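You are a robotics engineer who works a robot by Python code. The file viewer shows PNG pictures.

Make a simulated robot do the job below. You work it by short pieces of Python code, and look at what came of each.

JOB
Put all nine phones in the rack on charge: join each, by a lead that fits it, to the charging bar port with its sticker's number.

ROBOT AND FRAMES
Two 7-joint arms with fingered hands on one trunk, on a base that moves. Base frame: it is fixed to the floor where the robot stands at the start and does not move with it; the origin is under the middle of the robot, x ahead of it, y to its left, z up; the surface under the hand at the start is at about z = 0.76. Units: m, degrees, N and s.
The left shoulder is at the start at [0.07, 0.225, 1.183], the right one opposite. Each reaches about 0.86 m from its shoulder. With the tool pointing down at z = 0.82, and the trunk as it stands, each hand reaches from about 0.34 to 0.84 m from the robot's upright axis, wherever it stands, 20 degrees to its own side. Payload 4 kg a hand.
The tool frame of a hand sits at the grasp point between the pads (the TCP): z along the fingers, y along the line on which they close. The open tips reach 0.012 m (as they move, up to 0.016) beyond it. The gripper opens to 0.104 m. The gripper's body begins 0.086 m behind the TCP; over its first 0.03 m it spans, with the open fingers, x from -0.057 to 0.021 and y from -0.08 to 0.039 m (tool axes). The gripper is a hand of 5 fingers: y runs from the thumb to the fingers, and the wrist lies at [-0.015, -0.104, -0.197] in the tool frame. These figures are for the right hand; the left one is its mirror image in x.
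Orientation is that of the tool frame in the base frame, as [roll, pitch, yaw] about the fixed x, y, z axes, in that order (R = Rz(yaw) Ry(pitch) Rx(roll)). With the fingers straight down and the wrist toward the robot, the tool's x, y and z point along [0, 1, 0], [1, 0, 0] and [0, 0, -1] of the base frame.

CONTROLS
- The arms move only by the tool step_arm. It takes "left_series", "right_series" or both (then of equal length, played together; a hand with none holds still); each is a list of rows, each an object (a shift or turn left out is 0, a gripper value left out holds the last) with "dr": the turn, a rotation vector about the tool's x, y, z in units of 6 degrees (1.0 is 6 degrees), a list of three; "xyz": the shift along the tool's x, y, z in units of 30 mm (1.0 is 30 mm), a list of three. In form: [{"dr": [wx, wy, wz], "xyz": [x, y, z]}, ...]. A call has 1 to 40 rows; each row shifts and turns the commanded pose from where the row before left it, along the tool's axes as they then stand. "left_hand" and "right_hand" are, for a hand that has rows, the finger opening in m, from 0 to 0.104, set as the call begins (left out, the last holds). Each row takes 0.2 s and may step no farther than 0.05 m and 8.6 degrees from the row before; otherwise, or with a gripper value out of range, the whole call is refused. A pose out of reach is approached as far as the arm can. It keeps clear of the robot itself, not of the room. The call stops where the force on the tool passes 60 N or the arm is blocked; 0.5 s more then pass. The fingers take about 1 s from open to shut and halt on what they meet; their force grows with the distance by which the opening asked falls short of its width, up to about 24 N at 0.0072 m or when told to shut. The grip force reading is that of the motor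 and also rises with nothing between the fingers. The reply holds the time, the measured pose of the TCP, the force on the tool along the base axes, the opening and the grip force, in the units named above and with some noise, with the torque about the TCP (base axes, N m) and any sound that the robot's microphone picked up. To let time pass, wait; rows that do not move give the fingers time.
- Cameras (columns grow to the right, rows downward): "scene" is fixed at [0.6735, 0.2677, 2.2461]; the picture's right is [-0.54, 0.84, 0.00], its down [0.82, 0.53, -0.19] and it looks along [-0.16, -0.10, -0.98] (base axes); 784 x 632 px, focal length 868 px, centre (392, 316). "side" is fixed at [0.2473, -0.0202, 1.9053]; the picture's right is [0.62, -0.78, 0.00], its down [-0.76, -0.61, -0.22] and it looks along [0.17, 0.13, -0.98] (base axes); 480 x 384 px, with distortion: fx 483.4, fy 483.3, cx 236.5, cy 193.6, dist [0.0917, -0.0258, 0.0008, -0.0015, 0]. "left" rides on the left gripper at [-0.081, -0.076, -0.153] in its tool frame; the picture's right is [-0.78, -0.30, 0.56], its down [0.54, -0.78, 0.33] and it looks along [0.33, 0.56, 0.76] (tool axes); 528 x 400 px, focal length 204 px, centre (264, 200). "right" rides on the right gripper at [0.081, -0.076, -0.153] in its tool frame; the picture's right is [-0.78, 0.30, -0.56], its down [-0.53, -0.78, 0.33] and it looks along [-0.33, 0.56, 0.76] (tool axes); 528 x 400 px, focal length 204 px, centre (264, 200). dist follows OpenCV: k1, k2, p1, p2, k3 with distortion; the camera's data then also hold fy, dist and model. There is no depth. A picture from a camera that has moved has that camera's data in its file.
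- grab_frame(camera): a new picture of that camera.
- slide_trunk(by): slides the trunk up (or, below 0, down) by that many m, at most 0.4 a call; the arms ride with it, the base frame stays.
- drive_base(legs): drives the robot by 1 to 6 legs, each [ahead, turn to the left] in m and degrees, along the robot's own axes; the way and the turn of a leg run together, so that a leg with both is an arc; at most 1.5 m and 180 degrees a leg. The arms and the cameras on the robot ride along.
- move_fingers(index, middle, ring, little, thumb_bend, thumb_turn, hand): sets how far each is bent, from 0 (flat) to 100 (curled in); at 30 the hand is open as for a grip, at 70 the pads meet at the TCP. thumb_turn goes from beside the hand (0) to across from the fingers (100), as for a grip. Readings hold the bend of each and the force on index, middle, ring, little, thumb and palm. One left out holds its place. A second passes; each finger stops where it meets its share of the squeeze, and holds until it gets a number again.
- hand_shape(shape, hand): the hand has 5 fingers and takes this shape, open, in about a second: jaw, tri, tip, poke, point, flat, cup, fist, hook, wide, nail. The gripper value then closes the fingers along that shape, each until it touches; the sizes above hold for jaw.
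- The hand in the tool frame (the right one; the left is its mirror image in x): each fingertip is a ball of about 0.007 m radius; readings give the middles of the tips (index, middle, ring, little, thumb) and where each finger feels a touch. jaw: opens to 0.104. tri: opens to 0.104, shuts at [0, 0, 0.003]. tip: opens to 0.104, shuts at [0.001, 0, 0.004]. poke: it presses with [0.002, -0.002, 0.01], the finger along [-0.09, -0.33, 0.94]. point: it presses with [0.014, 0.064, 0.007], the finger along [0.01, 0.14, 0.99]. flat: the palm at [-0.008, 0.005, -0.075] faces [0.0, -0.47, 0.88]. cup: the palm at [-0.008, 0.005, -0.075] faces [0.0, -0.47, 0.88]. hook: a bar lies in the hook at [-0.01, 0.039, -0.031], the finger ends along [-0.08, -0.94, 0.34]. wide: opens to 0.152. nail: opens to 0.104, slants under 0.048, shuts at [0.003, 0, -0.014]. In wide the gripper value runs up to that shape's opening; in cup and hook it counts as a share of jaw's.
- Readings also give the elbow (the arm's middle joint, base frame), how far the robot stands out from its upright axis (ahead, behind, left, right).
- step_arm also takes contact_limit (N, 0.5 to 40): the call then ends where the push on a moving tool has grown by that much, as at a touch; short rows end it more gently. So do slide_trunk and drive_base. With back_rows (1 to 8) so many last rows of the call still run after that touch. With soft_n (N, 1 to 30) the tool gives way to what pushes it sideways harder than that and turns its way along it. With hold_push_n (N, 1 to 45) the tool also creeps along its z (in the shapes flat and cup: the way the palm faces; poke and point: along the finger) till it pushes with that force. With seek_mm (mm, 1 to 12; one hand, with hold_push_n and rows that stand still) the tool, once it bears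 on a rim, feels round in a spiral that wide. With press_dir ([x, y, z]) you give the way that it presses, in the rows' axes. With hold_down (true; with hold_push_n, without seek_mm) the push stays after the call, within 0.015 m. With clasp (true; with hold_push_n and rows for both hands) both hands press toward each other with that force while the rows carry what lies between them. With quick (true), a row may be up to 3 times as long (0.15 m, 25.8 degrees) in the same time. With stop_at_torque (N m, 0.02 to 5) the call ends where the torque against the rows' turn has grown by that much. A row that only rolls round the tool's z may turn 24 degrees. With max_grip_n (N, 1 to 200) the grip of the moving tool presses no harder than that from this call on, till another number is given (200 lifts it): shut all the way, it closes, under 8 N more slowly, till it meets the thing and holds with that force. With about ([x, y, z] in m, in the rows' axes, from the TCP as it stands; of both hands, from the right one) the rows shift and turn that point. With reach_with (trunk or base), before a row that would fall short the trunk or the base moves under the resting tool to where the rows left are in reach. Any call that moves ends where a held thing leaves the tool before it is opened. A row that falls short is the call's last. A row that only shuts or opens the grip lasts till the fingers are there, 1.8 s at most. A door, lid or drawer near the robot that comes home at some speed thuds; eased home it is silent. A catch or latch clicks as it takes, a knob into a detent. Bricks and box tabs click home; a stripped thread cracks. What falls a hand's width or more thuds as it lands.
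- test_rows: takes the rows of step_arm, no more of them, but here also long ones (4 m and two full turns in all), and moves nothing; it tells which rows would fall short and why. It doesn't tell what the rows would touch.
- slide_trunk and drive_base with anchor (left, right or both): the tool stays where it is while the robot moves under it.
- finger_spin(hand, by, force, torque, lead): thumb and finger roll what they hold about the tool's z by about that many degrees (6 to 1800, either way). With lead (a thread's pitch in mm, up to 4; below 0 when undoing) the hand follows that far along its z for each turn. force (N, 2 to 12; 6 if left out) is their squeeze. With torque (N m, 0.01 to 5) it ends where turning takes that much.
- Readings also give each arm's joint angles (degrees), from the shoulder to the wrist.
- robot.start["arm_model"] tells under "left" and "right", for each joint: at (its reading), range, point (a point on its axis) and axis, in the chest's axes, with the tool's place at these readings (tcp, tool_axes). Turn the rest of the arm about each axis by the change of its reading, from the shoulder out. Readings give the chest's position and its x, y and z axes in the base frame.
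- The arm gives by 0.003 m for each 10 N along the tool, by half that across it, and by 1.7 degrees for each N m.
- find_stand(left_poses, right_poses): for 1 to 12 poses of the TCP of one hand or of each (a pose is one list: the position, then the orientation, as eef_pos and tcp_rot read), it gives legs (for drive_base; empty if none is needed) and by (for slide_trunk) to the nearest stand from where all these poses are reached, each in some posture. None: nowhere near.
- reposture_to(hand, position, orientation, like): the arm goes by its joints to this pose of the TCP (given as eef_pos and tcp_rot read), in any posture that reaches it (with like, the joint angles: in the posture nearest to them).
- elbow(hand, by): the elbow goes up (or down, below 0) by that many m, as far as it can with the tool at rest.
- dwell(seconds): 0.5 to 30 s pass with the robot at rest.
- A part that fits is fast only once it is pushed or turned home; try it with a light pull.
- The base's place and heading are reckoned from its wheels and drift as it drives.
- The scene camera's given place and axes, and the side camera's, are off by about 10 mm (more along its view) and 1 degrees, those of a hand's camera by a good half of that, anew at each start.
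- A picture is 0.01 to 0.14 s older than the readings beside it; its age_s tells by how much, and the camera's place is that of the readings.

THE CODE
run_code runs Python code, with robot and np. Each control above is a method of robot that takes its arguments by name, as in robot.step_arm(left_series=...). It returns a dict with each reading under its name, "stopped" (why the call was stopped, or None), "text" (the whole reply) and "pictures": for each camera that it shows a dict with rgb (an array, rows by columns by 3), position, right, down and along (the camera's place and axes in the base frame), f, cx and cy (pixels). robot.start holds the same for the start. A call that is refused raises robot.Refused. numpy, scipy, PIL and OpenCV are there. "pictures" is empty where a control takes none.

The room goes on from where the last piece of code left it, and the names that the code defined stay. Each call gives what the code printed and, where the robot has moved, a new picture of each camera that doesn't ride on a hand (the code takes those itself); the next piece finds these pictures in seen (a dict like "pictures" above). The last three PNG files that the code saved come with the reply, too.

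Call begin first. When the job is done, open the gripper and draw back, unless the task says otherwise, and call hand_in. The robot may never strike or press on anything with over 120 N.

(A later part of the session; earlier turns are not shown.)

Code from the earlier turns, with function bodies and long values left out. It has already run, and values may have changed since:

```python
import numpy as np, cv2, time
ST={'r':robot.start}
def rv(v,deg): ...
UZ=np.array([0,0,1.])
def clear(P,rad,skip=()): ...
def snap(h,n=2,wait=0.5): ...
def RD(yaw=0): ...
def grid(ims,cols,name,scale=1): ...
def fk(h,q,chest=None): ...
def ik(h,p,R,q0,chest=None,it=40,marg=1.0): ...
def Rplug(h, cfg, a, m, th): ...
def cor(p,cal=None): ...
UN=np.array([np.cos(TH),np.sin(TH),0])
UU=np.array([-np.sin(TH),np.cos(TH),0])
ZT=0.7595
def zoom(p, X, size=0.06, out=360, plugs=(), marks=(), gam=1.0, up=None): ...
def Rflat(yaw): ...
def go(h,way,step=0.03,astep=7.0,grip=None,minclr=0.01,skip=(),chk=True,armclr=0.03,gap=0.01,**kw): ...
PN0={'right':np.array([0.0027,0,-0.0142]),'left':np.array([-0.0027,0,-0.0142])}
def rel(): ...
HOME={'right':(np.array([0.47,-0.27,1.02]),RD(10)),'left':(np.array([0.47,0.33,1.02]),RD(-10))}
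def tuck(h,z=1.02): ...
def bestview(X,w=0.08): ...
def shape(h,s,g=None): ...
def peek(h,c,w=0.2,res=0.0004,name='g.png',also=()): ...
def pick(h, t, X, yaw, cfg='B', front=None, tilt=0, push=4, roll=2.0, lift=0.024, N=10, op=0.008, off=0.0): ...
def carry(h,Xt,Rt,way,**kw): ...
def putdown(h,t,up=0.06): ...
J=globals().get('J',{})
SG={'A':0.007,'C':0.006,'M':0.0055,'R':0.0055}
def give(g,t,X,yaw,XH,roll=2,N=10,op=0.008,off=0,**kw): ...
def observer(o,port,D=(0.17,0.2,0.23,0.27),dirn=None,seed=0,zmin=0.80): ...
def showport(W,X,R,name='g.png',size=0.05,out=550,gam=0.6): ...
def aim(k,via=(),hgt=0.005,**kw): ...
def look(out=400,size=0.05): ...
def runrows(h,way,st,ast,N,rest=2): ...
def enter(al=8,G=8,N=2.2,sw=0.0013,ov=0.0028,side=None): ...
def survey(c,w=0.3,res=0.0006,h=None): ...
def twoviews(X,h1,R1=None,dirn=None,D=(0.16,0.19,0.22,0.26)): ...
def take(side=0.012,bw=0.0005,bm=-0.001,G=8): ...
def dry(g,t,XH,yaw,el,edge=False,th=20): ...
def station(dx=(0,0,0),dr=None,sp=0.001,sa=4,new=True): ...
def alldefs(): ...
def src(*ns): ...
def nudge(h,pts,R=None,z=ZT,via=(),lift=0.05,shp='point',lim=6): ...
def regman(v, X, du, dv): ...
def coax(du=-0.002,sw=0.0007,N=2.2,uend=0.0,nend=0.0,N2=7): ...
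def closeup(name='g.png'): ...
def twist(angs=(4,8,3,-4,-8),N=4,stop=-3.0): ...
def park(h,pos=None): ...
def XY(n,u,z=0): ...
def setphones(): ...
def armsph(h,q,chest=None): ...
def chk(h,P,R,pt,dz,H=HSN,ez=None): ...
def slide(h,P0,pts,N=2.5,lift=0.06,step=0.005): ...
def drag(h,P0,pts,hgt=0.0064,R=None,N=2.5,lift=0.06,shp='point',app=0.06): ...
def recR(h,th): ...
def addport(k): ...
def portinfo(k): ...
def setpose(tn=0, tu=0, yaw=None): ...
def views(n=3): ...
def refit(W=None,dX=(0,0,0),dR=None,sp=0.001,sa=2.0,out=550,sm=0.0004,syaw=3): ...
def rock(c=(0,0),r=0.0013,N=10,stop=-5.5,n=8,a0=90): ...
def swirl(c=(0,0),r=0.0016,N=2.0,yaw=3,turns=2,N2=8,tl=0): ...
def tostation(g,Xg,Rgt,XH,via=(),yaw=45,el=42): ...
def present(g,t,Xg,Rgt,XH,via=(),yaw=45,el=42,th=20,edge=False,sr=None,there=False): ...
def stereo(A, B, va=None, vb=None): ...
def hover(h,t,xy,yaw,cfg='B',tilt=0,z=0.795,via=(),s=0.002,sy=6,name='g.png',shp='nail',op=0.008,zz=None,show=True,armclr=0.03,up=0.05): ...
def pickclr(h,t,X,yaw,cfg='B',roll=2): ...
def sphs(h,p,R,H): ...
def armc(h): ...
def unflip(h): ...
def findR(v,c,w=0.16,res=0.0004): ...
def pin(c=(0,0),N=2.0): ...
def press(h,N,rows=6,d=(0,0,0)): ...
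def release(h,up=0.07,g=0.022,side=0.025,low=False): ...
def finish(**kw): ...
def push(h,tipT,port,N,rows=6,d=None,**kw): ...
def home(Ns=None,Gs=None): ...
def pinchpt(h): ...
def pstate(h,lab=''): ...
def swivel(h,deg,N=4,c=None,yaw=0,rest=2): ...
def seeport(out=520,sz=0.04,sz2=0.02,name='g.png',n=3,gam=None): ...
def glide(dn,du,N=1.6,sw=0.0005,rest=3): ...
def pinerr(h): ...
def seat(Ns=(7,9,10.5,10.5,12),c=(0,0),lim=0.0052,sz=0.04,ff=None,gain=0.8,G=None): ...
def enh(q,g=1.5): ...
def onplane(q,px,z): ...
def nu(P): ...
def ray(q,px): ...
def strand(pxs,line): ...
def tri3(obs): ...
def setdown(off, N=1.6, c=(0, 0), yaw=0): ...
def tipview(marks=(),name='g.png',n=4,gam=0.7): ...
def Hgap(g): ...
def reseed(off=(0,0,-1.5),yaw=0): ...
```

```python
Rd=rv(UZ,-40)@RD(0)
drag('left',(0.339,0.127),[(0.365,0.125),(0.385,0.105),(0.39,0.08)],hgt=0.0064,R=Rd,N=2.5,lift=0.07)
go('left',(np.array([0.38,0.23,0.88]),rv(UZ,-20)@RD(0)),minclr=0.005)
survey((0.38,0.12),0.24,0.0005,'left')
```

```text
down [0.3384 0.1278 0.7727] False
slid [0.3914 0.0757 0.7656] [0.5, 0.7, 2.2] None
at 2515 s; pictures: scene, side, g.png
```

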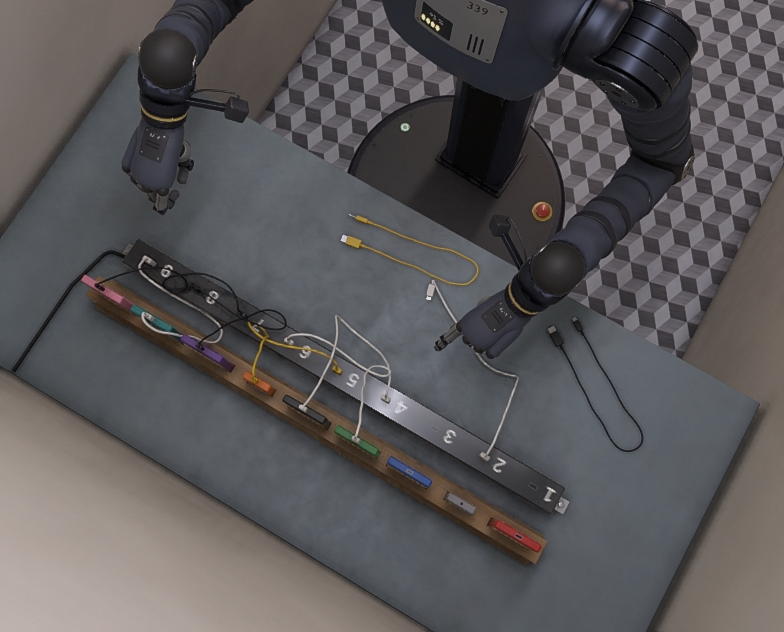

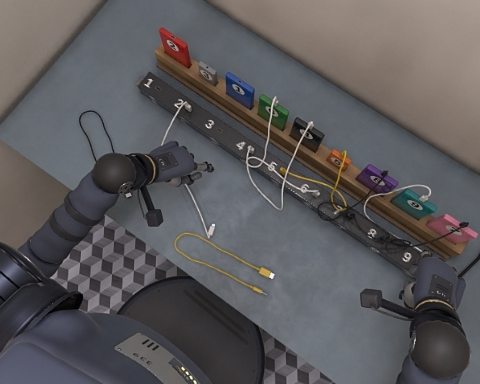

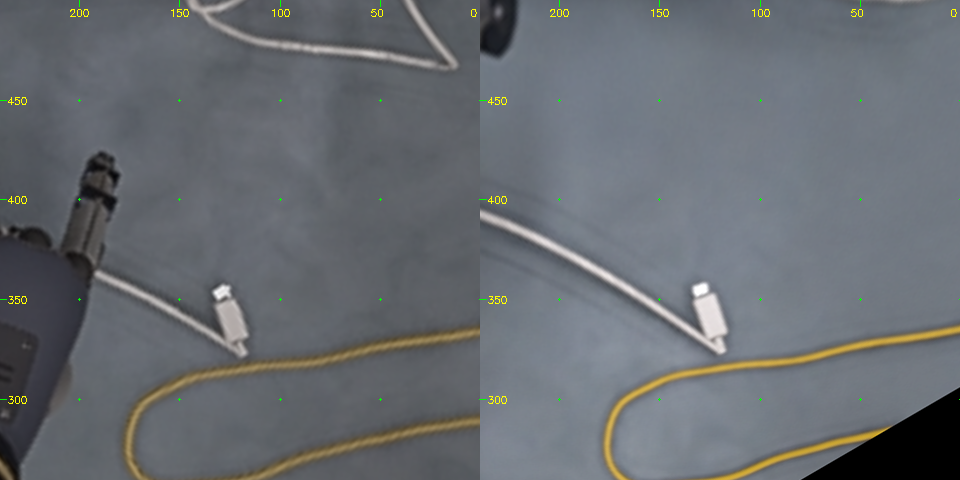

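```python
X=np.array([0.340,0.124,ZT+0.0032]); h='right'
for yw in (17,0,-20):
    a=Rflat(yw)[:,0]; R=Rplug(h,'B',a,UZ,90); p=X+UZ*0.005-R@PN0[h]
    q,e=ik(h,p,R,ST['r'][h+'_joint angles'],it=100); print(yw,q.round(),round(e,4),clear(*armsph(h,q)),fk(h,q)[2][3] if len(fk(h,q))>2 else '')
print([j['range'] for j in robot.start['arm_model']['right']['joints']] if isinstance(robot.start['arm_model']['right'],dict) and 'joints' in robot.start['arm_model']['right'] else robot.start['arm_model']['right'])
```

```text
17 [ 24.   3. -60.  80.  52. -67. -56.] 0.0 (0.1491, 'port5', 11) [ 0.2124 -0.2268  0.9677]
0 [ 19.   5. -58.  87.  40. -62. -38.] 0.0 (0.1444, 'table', 2) [ 0.1844 -0.2383  0.956 ]
-20 [ 12.   5. -57.  92.  22. -59. -15.] 0.0 (0.1422, 'table', 4) [ 0.1486 -0.2387  0.945 ]
{'at': [84.02, 34.04, -60.52, 119.0, 59.8, -107.37, 70.99], 'range': [[-66.0, 170.0], [-23.0, 147.0], [-147.0, 147.0], [2.0, 144.0], [-164.0, 164.0], [-115.0, 115.0], [-172.0, 172.0]], 'point': [[0.0698, -0.1551, 0.0001], [0.0698, -0.2251, 0.0001], [0.1514, -0.2805, -0.0085], [0.3525, -0.3954, -0.0196], [0.379, -0.3087, 0.0253], [0.3935, -0.1185, 0.1151], [0.4266, -0.1185, 0.0711]], 'axis': [[0.0, -1.0, 0.0], [-0.1041, 0.0, -0.9946], [0.8241, -0.5598, -0.0863], [-0.1834, -0.4079, 0.8944], [0.0692, 0.9023, 0.4256], [0.7552, -0.3261, 0.5686], [0.6014, -0.0002, -0.7989]], 'slides': [False, False, False, False, False, False, False], 'tcp': [0.4979, -0.1035, -0.0822], 'tool_axes': [[0.0005, 1.0, 0.0001], [1.0, -0.0005, -0.0005], [-0.0005, 0.0001, -1.0]]}
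at 2515 s; pictures: none, as the robot has not moved
```

```python
go('left',[(np.array([0.44,0.36,0.98]),rv(UZ,-15)@RD(0)),(np.array([0.47,0.38,1.02]),HOME['left'][1])],minclr=0.004); shape('left','tip',0.024)
X,yw=hover('right','C',(0.340,0.124),17,via=[(np.array([0.39,-0.05,0.95]),rv(UZ,50)@RD(0))])
```

```text
plug [0.3417 0.1274 0.7627] 18.9 q [26.4, 3.3, -59.2, 83.5, 53.2, -70.9, -52.9] elbow [0.2252, -0.2274, 0.9732] pick clearance ((0.1189, 'bar', 10), (0.1374, 'port5', 11))
at 2524 s; pictures: scene, side, g.png
```

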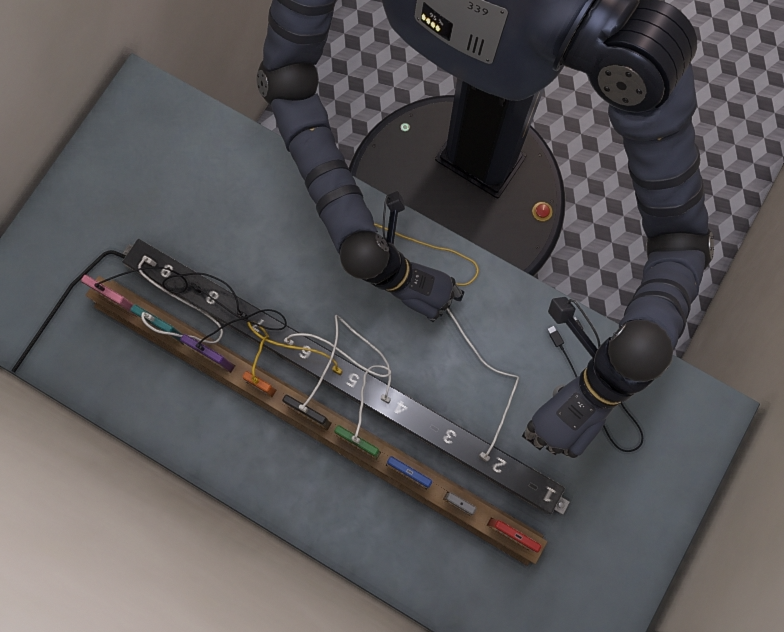

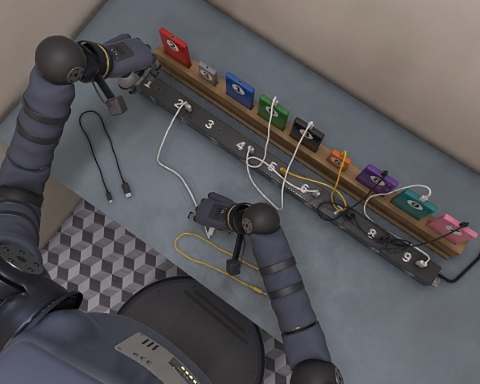

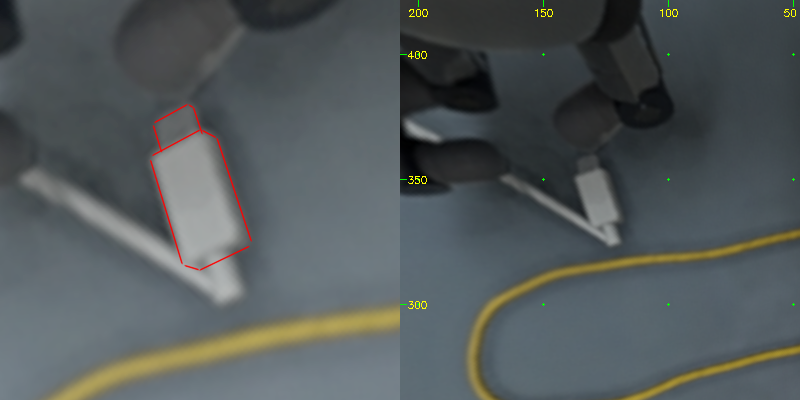

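```python
try:
    Xg,Rgt=pick('right','C',X,yw,front=SG['C'])
    present('right','C',Xg,Rgt,(0.44,0.13,0.96),th=13)
except RuntimeError as e:
    print(e); peek('right',(0.34,0.127),0.12,0.0003)
```

```text
down: along -2.0 across 0.4 tip heights [9.8 8.7] [0.1, 0.0, 0.0, 0.0, 0.1, 0.0]
shut: heights [8.8 9.5] 0.0133 [4.9, 0.1, 0.1, 0.1, 5.6, 0.0] None
lift None 0.0114 [5.9, 0.0, 0.1, 0.0, 5.7, 0.0]
 t 2536.3 gap 0.0076 ff [7.9, 0.0, 0.1, 0.0, 8.0, 0.0] F [0.4, 0.4, 0.5] tips [0.0031, 0.0128, -0.0146] [0.0033, -0.009, -0.0152] touch [[0.0042, 0.0082, -0.0076], None, None, None, [0.0024, -0.0039, -0.008]] pos [0.439, 0.1289, 0.9494] stop None []
fit shift [-0.2 -1.6 -1. ] [-1.1  1.   5.7] receiver sees it off by [-0.1  0.2  0.2]
at 2536 s; pictures: scene, side, g.png
```

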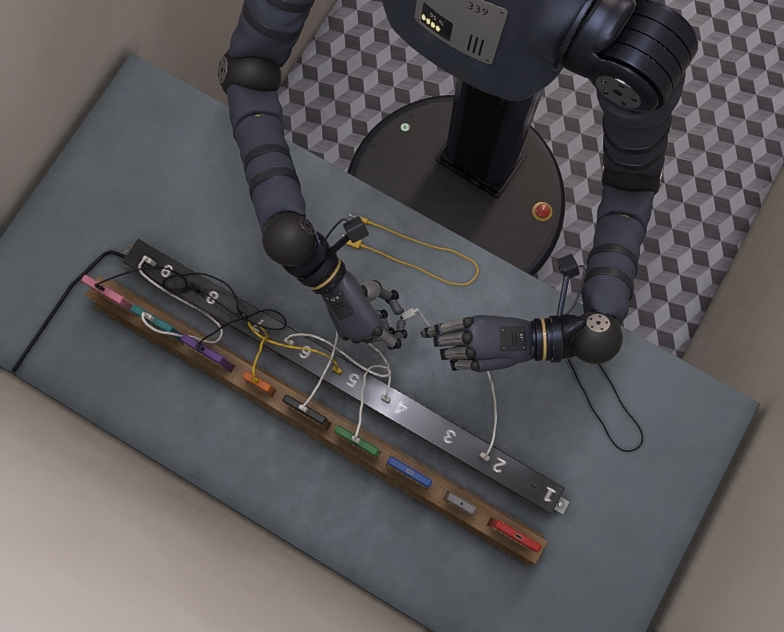

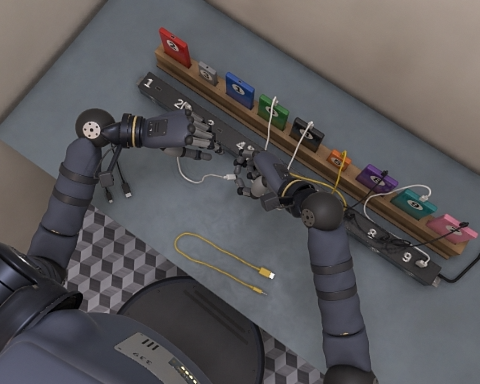

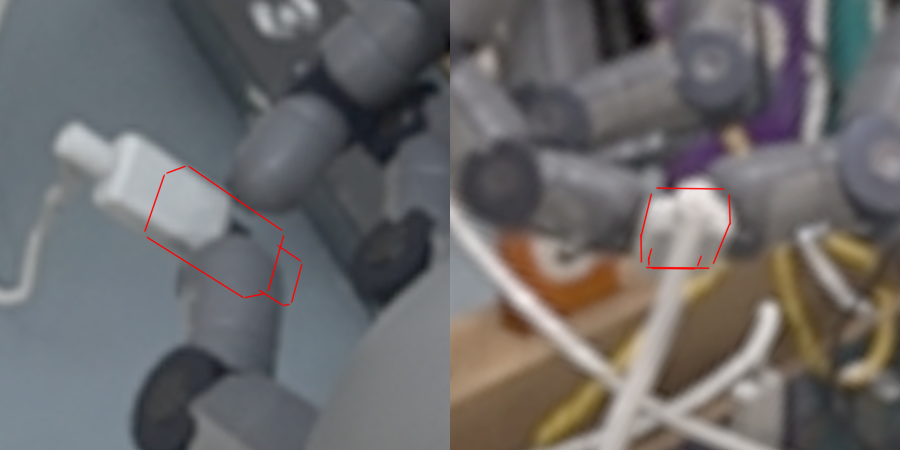

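```python
station(dx=(-0.0095,-0.001,-0.001),dr=rv([0,0,1],5),sp=0.0015,sa=5,new=False)
```

```text
fit shift [-0.  -0.7 -1.9] [-0.8  2.   1.4] receiver sees it off by [ 0.3  0.4 -0.8]
at 2536 s; pictures: g.png
```

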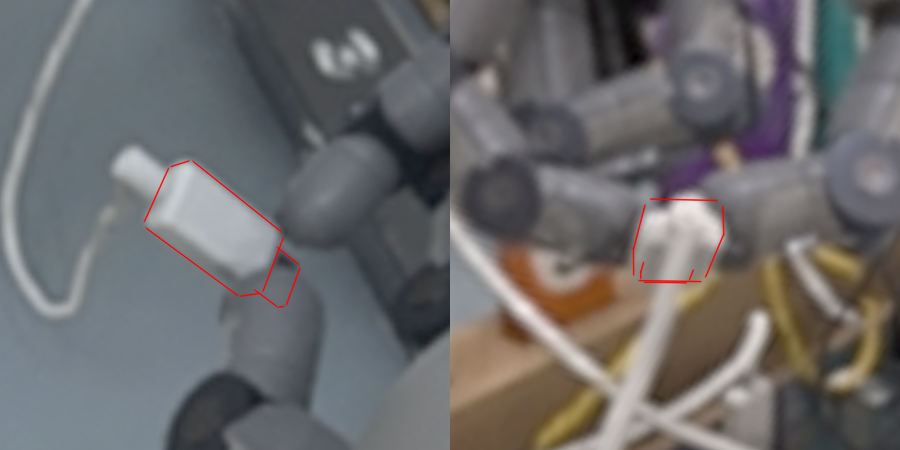

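```python
R1=J['R']; J['X']=J['X']-R1[:,0]*0.0007+R1[:,2]*0.0008
take(bw=0.0003)
```

```text
receiver off (a,w,m) [-0.5  0.3 -0.6] [0.1, 0.1, 0.0, 0.0, 0.1, 0.0]
shut t 2542.8 gap 0.0 ff [8.2, 0.1, 0.0, 0.1, 5.5, 0.0] F [-1.1, 0.5, 0.8] tips [-0.0011, 0.009, 0.0051] [-0.0011, -0.0079, 0.0037] touch [[-0.001, 0.0047, 0.0045], None, None, None, [-0.0008, -0.0018, 0.0048]] pos [0.4296, 0.1397, 0.9694] stop None []
t 2547.9 touch-ball idx [ 0.8 -3.8 -1.4] th [-1.1  4.4  0.1] centres apart 15.8 mid touch [-0.1  1.4  3.8] N 8.9
centre-pinch (a,w,m) [ 3.6 -0.4  0.3]
at 2548 s; pictures: scene, side, g0.png
```

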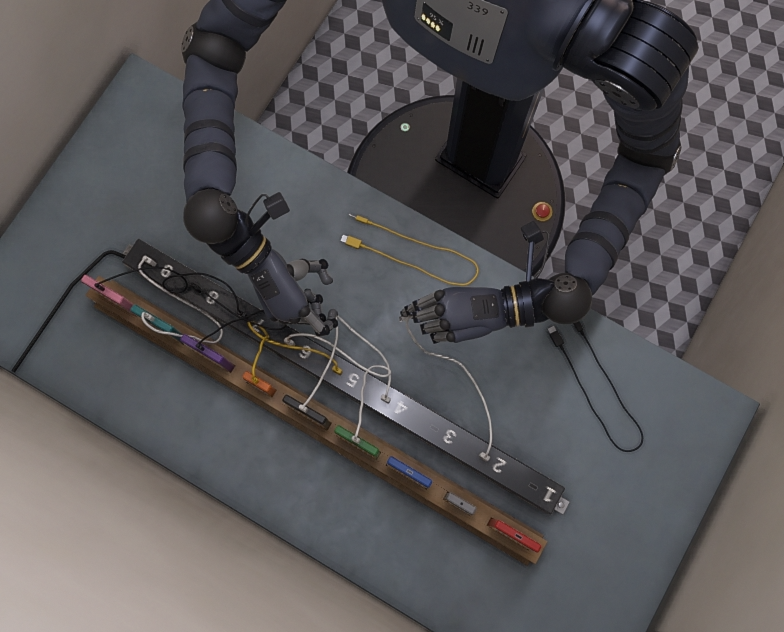

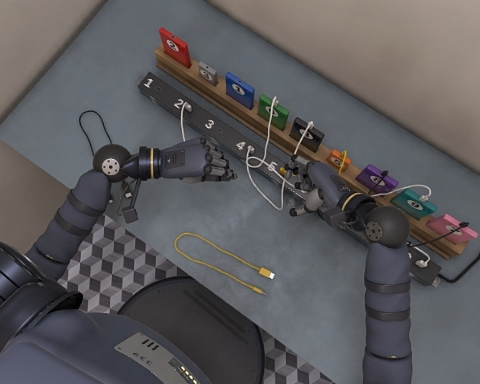

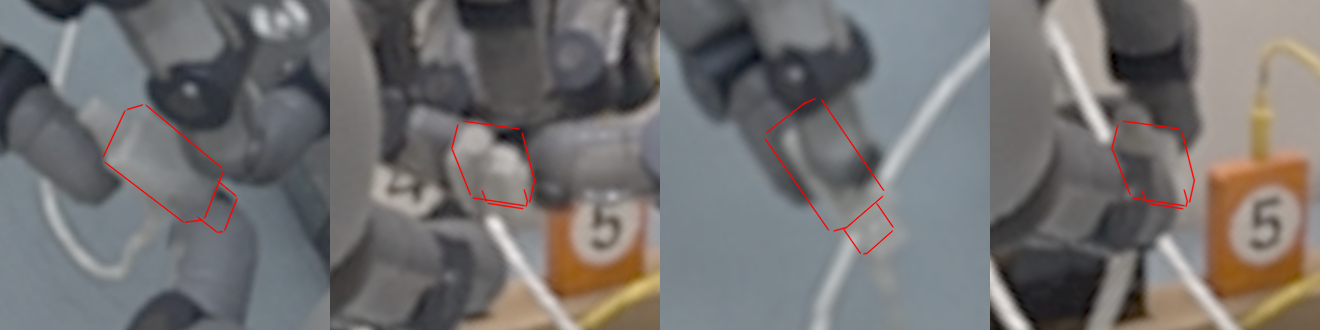

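```python
aim('red',via=[(0.47,0.28,1.0),(0.57,0.43,0.99)],hgt=0.005,dirn=[-0.9,-1,0.55],D=(0.15,0.17,0.2,0.23,0.27,0.3),zmin=0.90)
print(J['W'][0]['position']-J['port']); pstate('left')
```

```text
elbow [0.2246, 0.4079, 1.0378]
reg [array([-0.2, -0.4, -0.4]), array([-0.1,  0.2, -0. ])]
t 2559.6 touch-ball idx [ 1.2 -4.4 -1.4] th [-1.4  6.8  1.4] centres apart 17.4 mid touch [0.6 1.8 3.9] N 8.8
tilt n 0.4 u -2.0 yaw -1.2 tip err [-1.4 -0.2  5. ] centre-pinch (a,w,m) [ 4.1 -0.7  0.8]
fit moved [-0.1  0.3 -0.3] [ 1.3 -0.2 -1.9] tips [-0.0011  0.009   0.0051] [ 0.0026 -0.0078  0.0027] 8.8
[-0.1538 -0.1978  0.109 ]
 pinch [-2.4  1.3 26.5] lineyaw -13.6 lean -13.4 F [ 0. -0. -0.] ff 8.8 5.1 dx -3.7 dy 16.8
at 2560 s; pictures: scene, side, g.png
```

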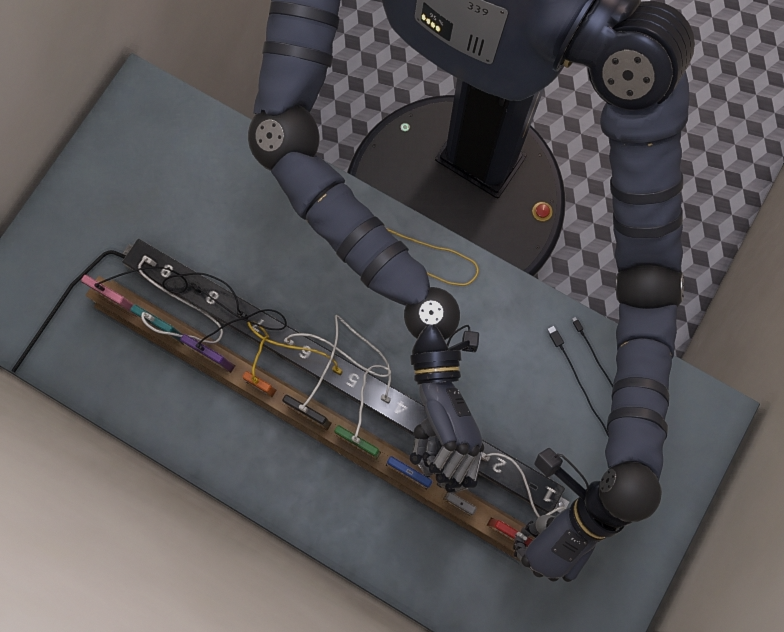

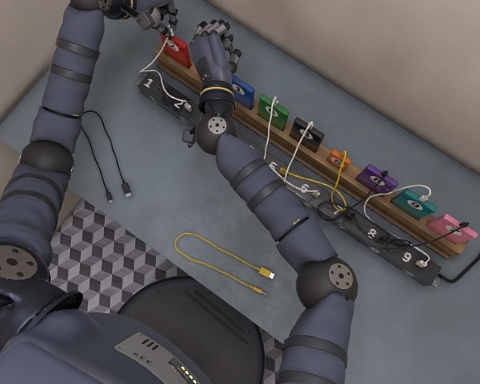

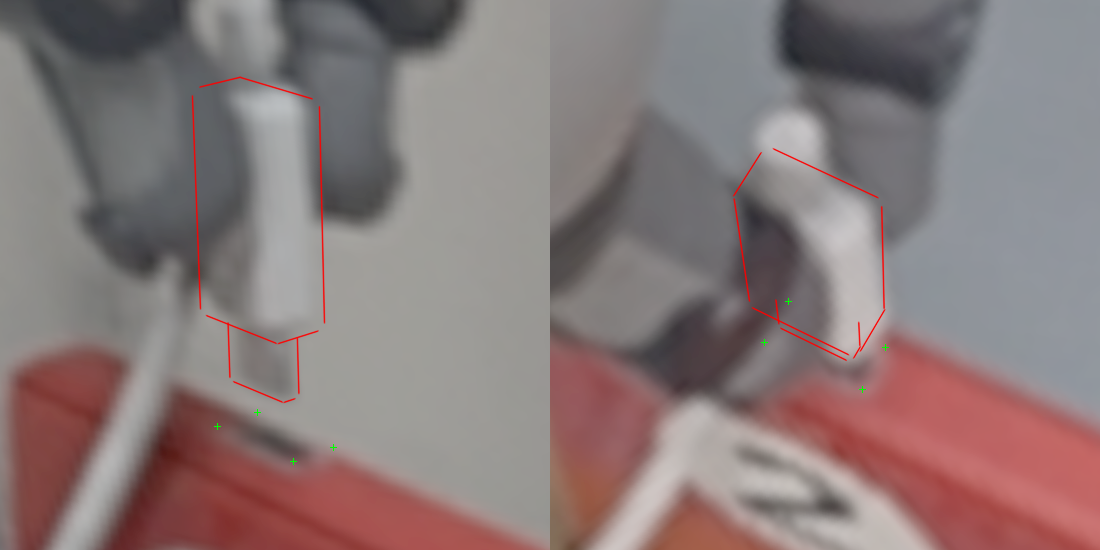

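```python
W=J['W']; refit(W,dR=rv(UZ,-9),syaw=6,sm=0.0006)
```

```text
tilt n 0.2 u -3.2 yaw -9.8 tip err [-1.6 -0.5  5.2] centre-pinch (a,w,m) [ 3.9 -0.5  0.8]
fit moved [-0.1 -0.  -0.2] [-0.4 -0.3 -1.2] tips [-0.0011  0.009   0.0051] [ 0.0026 -0.0078  0.0027] 8.8
at 2560 s; pictures: g.png
```

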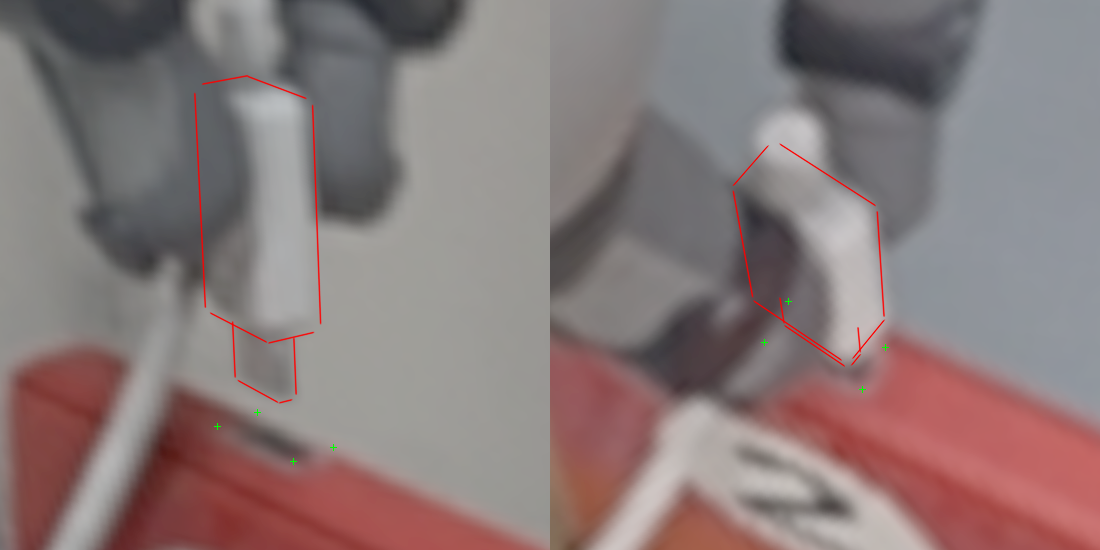

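```python
setpose(0.2,-2.8,-12)
setdown(None); q=tipview(gam=0.8)
vo=cor(snap('left',3,0)); grid([zoom(vo,J['port']+UZ*0.008,0.04,500,gam=0.8)],1,'g1.png')
```

```text
tilt n 0.2 u -2.8 yaw -12.0 tip err [-1.6 -0.5  5.2] centre-pinch (a,w,m) [ 3.9 -0.6  0.9]
over [0.7 2.  0.5]
touch [ 1.2  1.2 -1.1]
 pinch [ 0.3  1.7 20.3] lineyaw -1.4 lean -9.9 F [-0.   0.2  1.5] ff 9.1 5.4 dx -3.7 dy 16.8
at 2568 s; pictures: scene, side, g.png, g1.png
```

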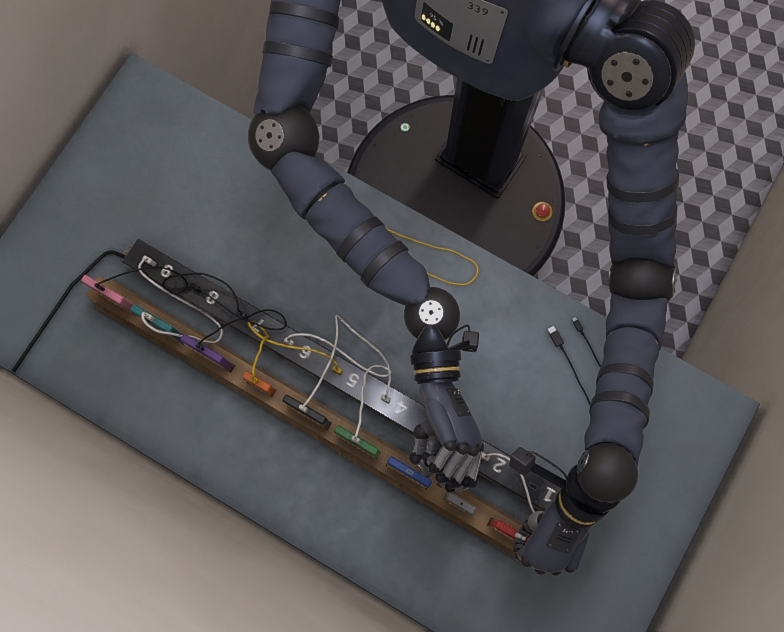

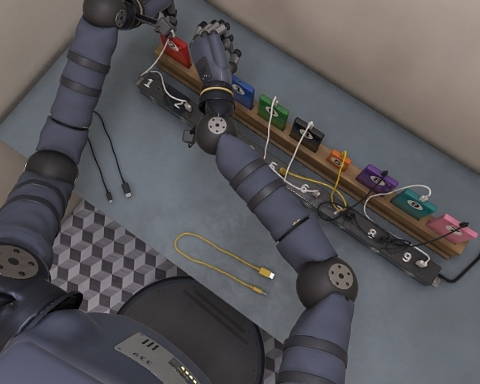

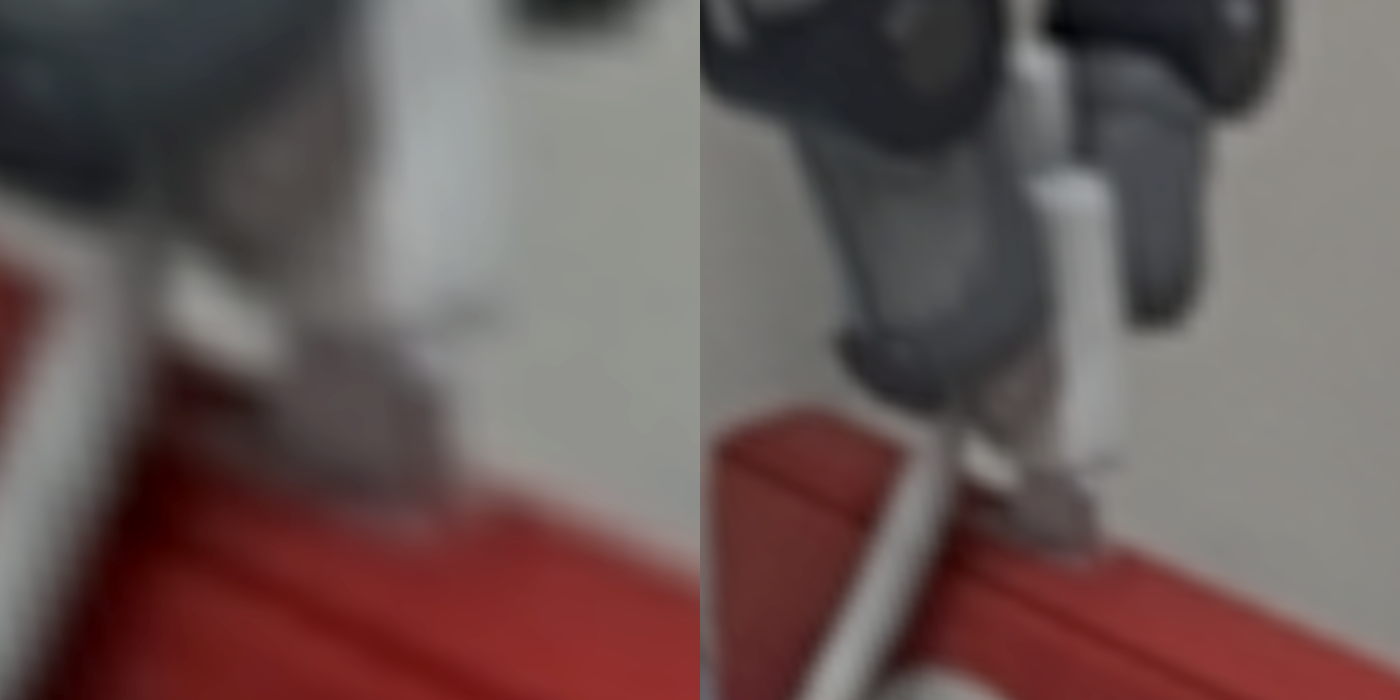

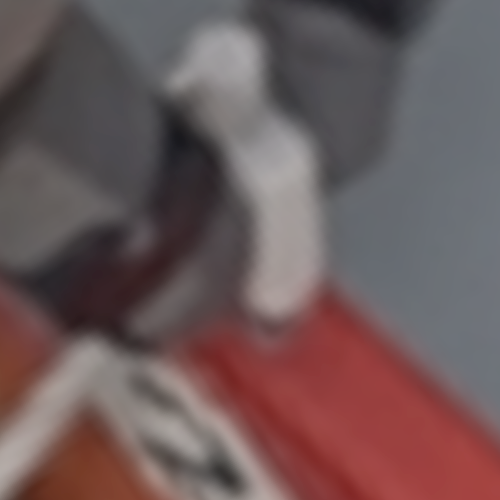

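```python
r=glide(-0.0013,-0.0014,N=1.6,sw=0.0003)
q=tipview(gam=0.7,n=6)
```

```text
glide tip [-1.4 -0.1 -3.5]
 pinch [-2.4  0.3 17.9] lineyaw -1.4 lean -9.9 F [0.3 0.4 1.2] ff 9.2 5.7 dx -3.7 dy 16.8
at 2570 s; pictures: scene, side, g.png
```

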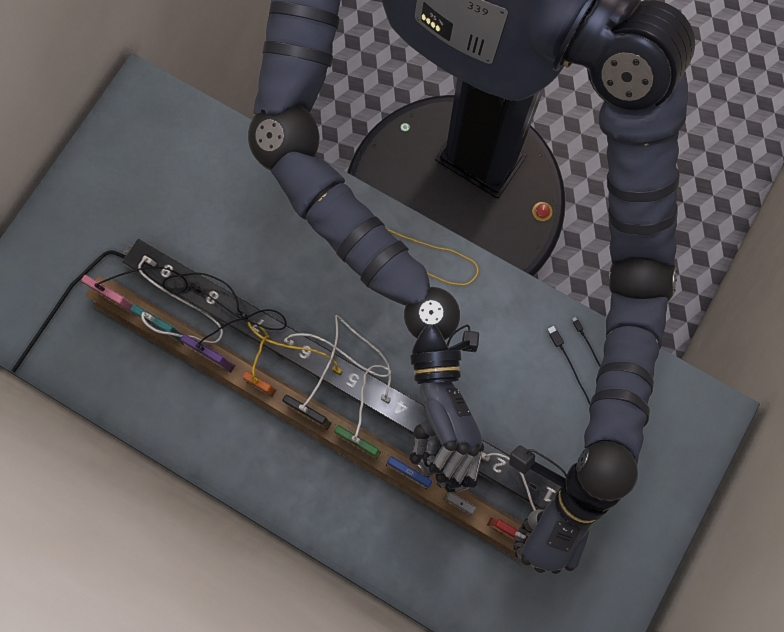

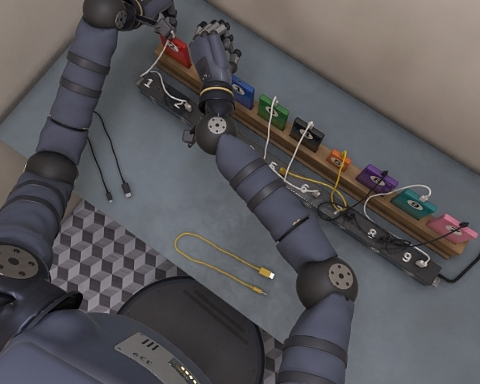

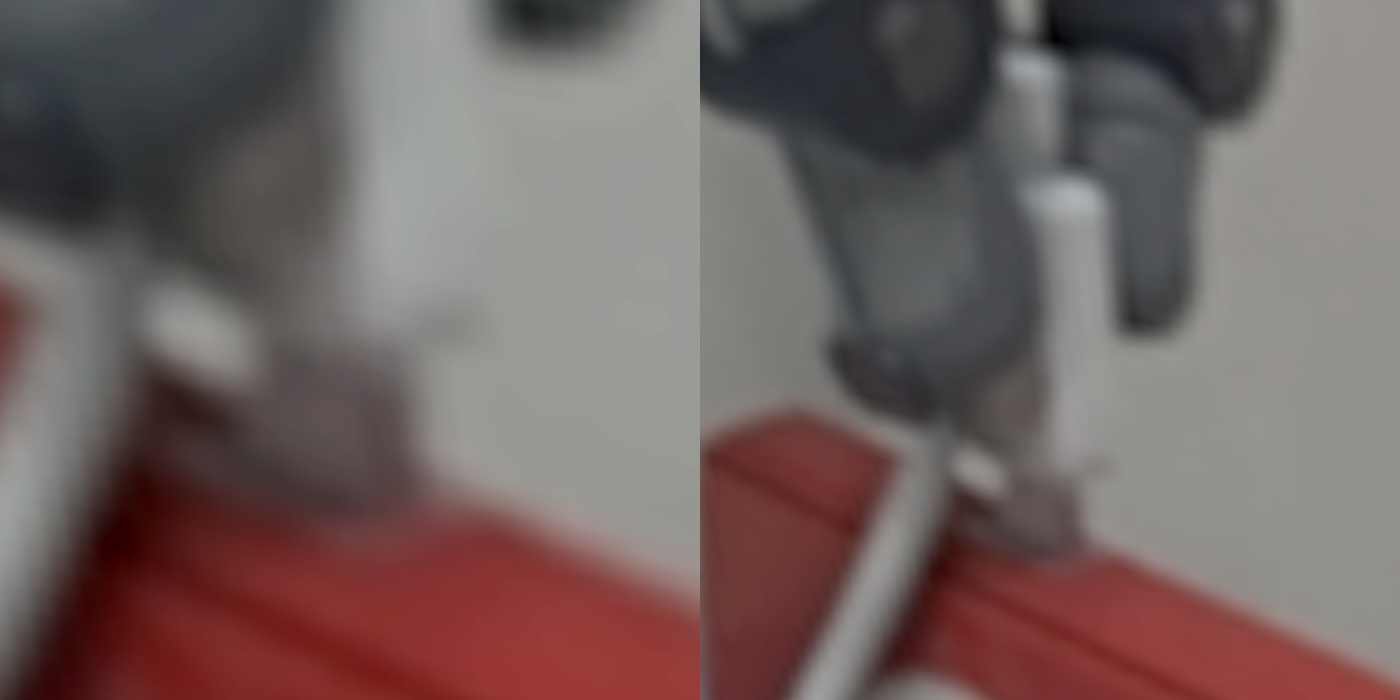

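```python
ok=seat((5,7,9,10.5,11.5),c=(-1.3,0.0),ff=(0,0),lim=0.006,sz=0.035)
```

```text
push 5 err [-0.   0.9 -3. ] F(n,u,z) [0.2 1.  4.5] ff 9.7 5.6 dx -4.6 heard None 
5 pinch [-0.3  2.  18.4] lineyaw -5.8 lean -9.9 F [0.2 1.  4.5] ff 9.7 5.6 dx -4.6 dy 15.2  
push 7 err [-1.5 -1.9 -4. ] F(n,u,z) [0.2 2.3 6.8] ff 10.1 6.0 dx -5.0 heard None 
7 pinch [-2.1 -0.7 17.2] lineyaw -6.3 lean -9.8 F [0.2 2.3 6.8] ff 10.1 6.0 dx -5.0 dy 15.7  
push 9 err [-1.6 -1.7 -4. ] F(n,u,z) [0.3 2.  8.4] ff 10.6 6.4 dx -5.0 heard None 
9 pinch [-2.2 -0.5 17.2] lineyaw -6.3 lean -9.8 F [0.3 2.  8.4] ff 10.6 6.4 dx -5.0 dy 15.7  
push 10.5 err [-0.9 -1.  -4.7] F(n,u,z) [0.1 2.3 9.8] ff 10.6 7.1 dx -5.0 heard None 
10.5 pinch [-1.6  0.1 16.5] lineyaw -6.1 lean -9.9 F [0.1 2.3 9.8] ff 10.6 7.1 dx -5.0 dy 15.7  
push 11.5 err [-0.   0.3 -7.1] F(n,u,z) [-0.3  3.5 10.6] ff 10.4 7.0 dx -5.2 heard None 
11.5 pinch [-0.9  1.4 13.9] lineyaw -6.1 lean -9.8 F [-0.3  3.5 10.6] ff 10.4 7.0 dx -5.2 dy 16.1  
push 2 err [ 0.1 -2.4 -4.7] F(n,u,z) [0.3 1.8 3.9] ff 9.3 9.3 dx -4.8 heard None 
 pinch [-0.5 -1.4 16.4] lineyaw -5.4 lean -9.9 F [0.3 1.8 3.9] ff 9.3 9.3 dx -4.8 dy 15.9  
no snap
at 2582 s; pictures: scene, side, g.png
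```

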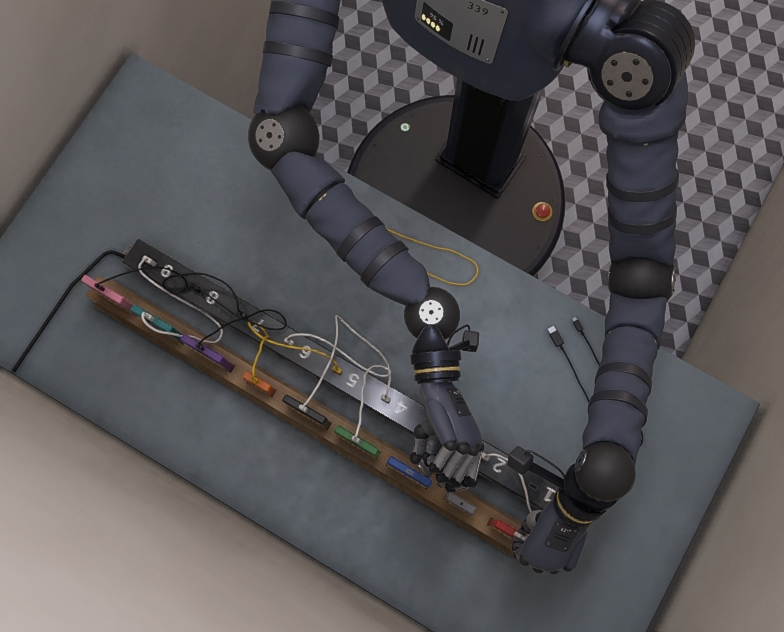

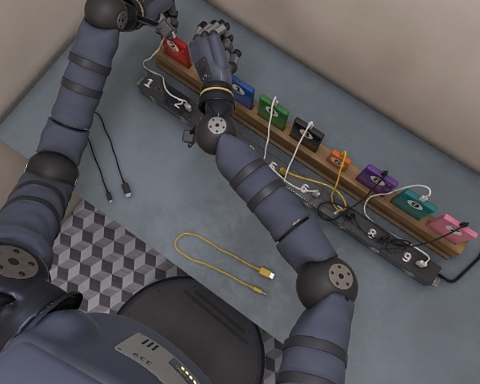

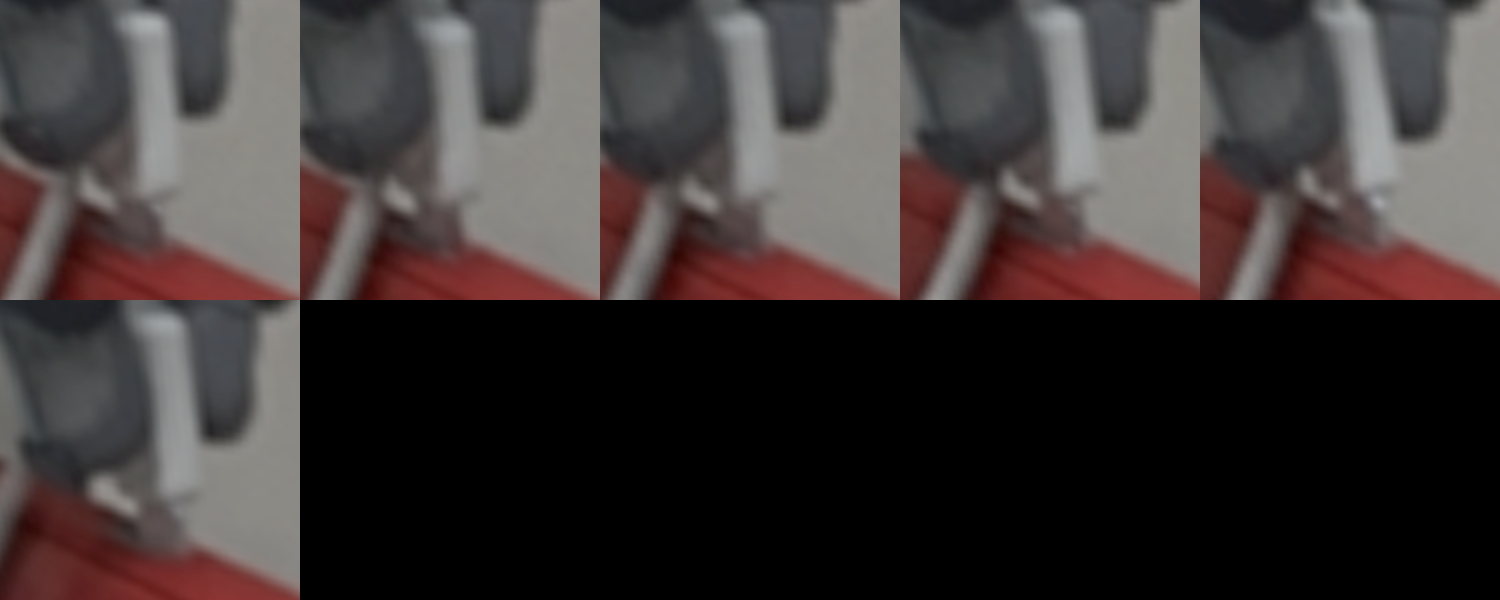

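```python
r=push('left',J['tipT'],J['port'],1.5,5); pstate('left')
reseed((0,0,-0.5),-3); setpose(0,-7,-3); refit(syaw=6,sm=0.001,sa=4,sp=0.0012)
```

```text
push 1.5 err [ 0.2 -1.9 -4.6] F(n,u,z) [-0.1  0.5  2. ] ff 9.2 9.3 dx -4.8 heard None 
 pinch [-0.3 -0.9 16.5] lineyaw -5.4 lean -9.9 F [-0.1  0.5  2. ] ff 9.2 9.3 dx -4.8 dy 15.9  
tilt n 0.0 u 0.0 yaw -3.0 tip err [ 0.   0.  -0.5] centre-pinch (a,w,m) [-0.5  0.9  0.3]
tilt n 0.0 u -7.0 yaw -3.0 tip err [ 0.   0.  -0.5] centre-pinch (a,w,m) [-0.7  3.   0.2]
reg [array([0.2, 0.1, 0.5]), array([ 0.2, -0.2,  0.2])]
t 2584.5 touch-ball idx [ 1.  -3.8 -0.8] th [-2.   5.2  0.5] centres apart 16.7 mid touch [0.8 1.8 3.9] N 9.3
tilt n -0.4 u -10.8 yaw -5.7 tip err [ 0.1 -2.5 -1. ] centre-pinch (a,w,m) [0.2 1.8 0.4]
fit moved [ 1.  -1.2 -0.5] [ 2.7  0.2 -3.9] tips [-0.0011  0.009   0.0051] [ 0.0037 -0.0069  0.0031] 9.3
at 2585 s; pictures: scene, side, g.png
```

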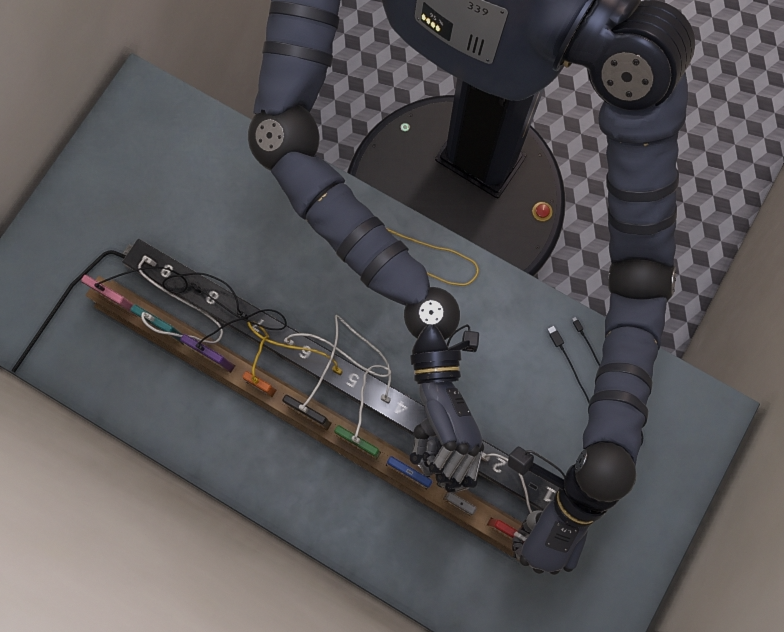

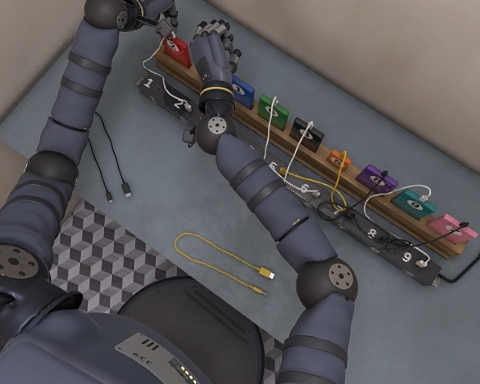

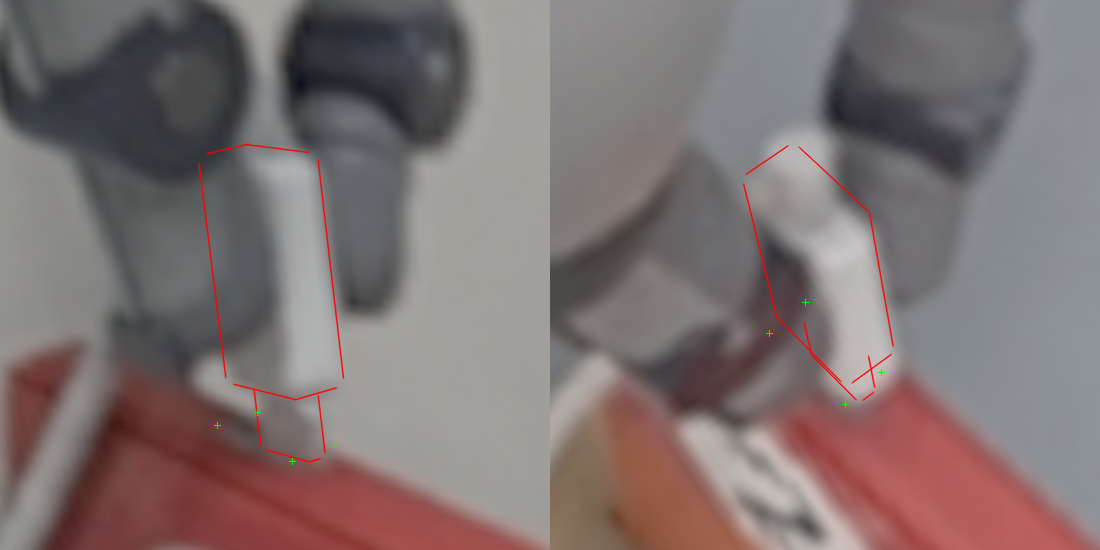

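```python
setpose(-0.4,-10.8,-7)
d=enter(al=8,N=1.8,e0_=0.0025,ov=0.0018); pstate('left')
q=tipview(gam=0.7,n=5,name='g1.png')
```

```text
tilt n -0.4 u -10.8 yaw -6.9 tip err [ 0.1 -2.5 -1. ] centre-pinch (a,w,m) [0.2 1.8 0.3]
edge [0.5 1.6 2.1]
touch [-1.4  0.5 -0.7] [0.4 0.2 1.6]
slid edge [ 1.1  5.7 -2.1] [-0.  -0.3  1. ]
4.5N edge [ 0.   6.6 -3.8] [-0.   0.6  3.4]
upright tip [ 0.8 -0.7 -1.4] [-0.3  1.5  4.9]
push 7 err [ 0.5 -0.5 -1.8] F(n,u,z) [-0.1  1.5  5.9] ff 9.9 9.6 dx -4.2 heard None 
 pinch [ 0.1 -2.6 15.9] lineyaw 4.2 lean 1.3 F [-0.1  1.5  5.9] ff 9.9 9.6 dx -4.2 dy 16.1
at 2600 s; pictures: scene, side, g.png, g1.png
```

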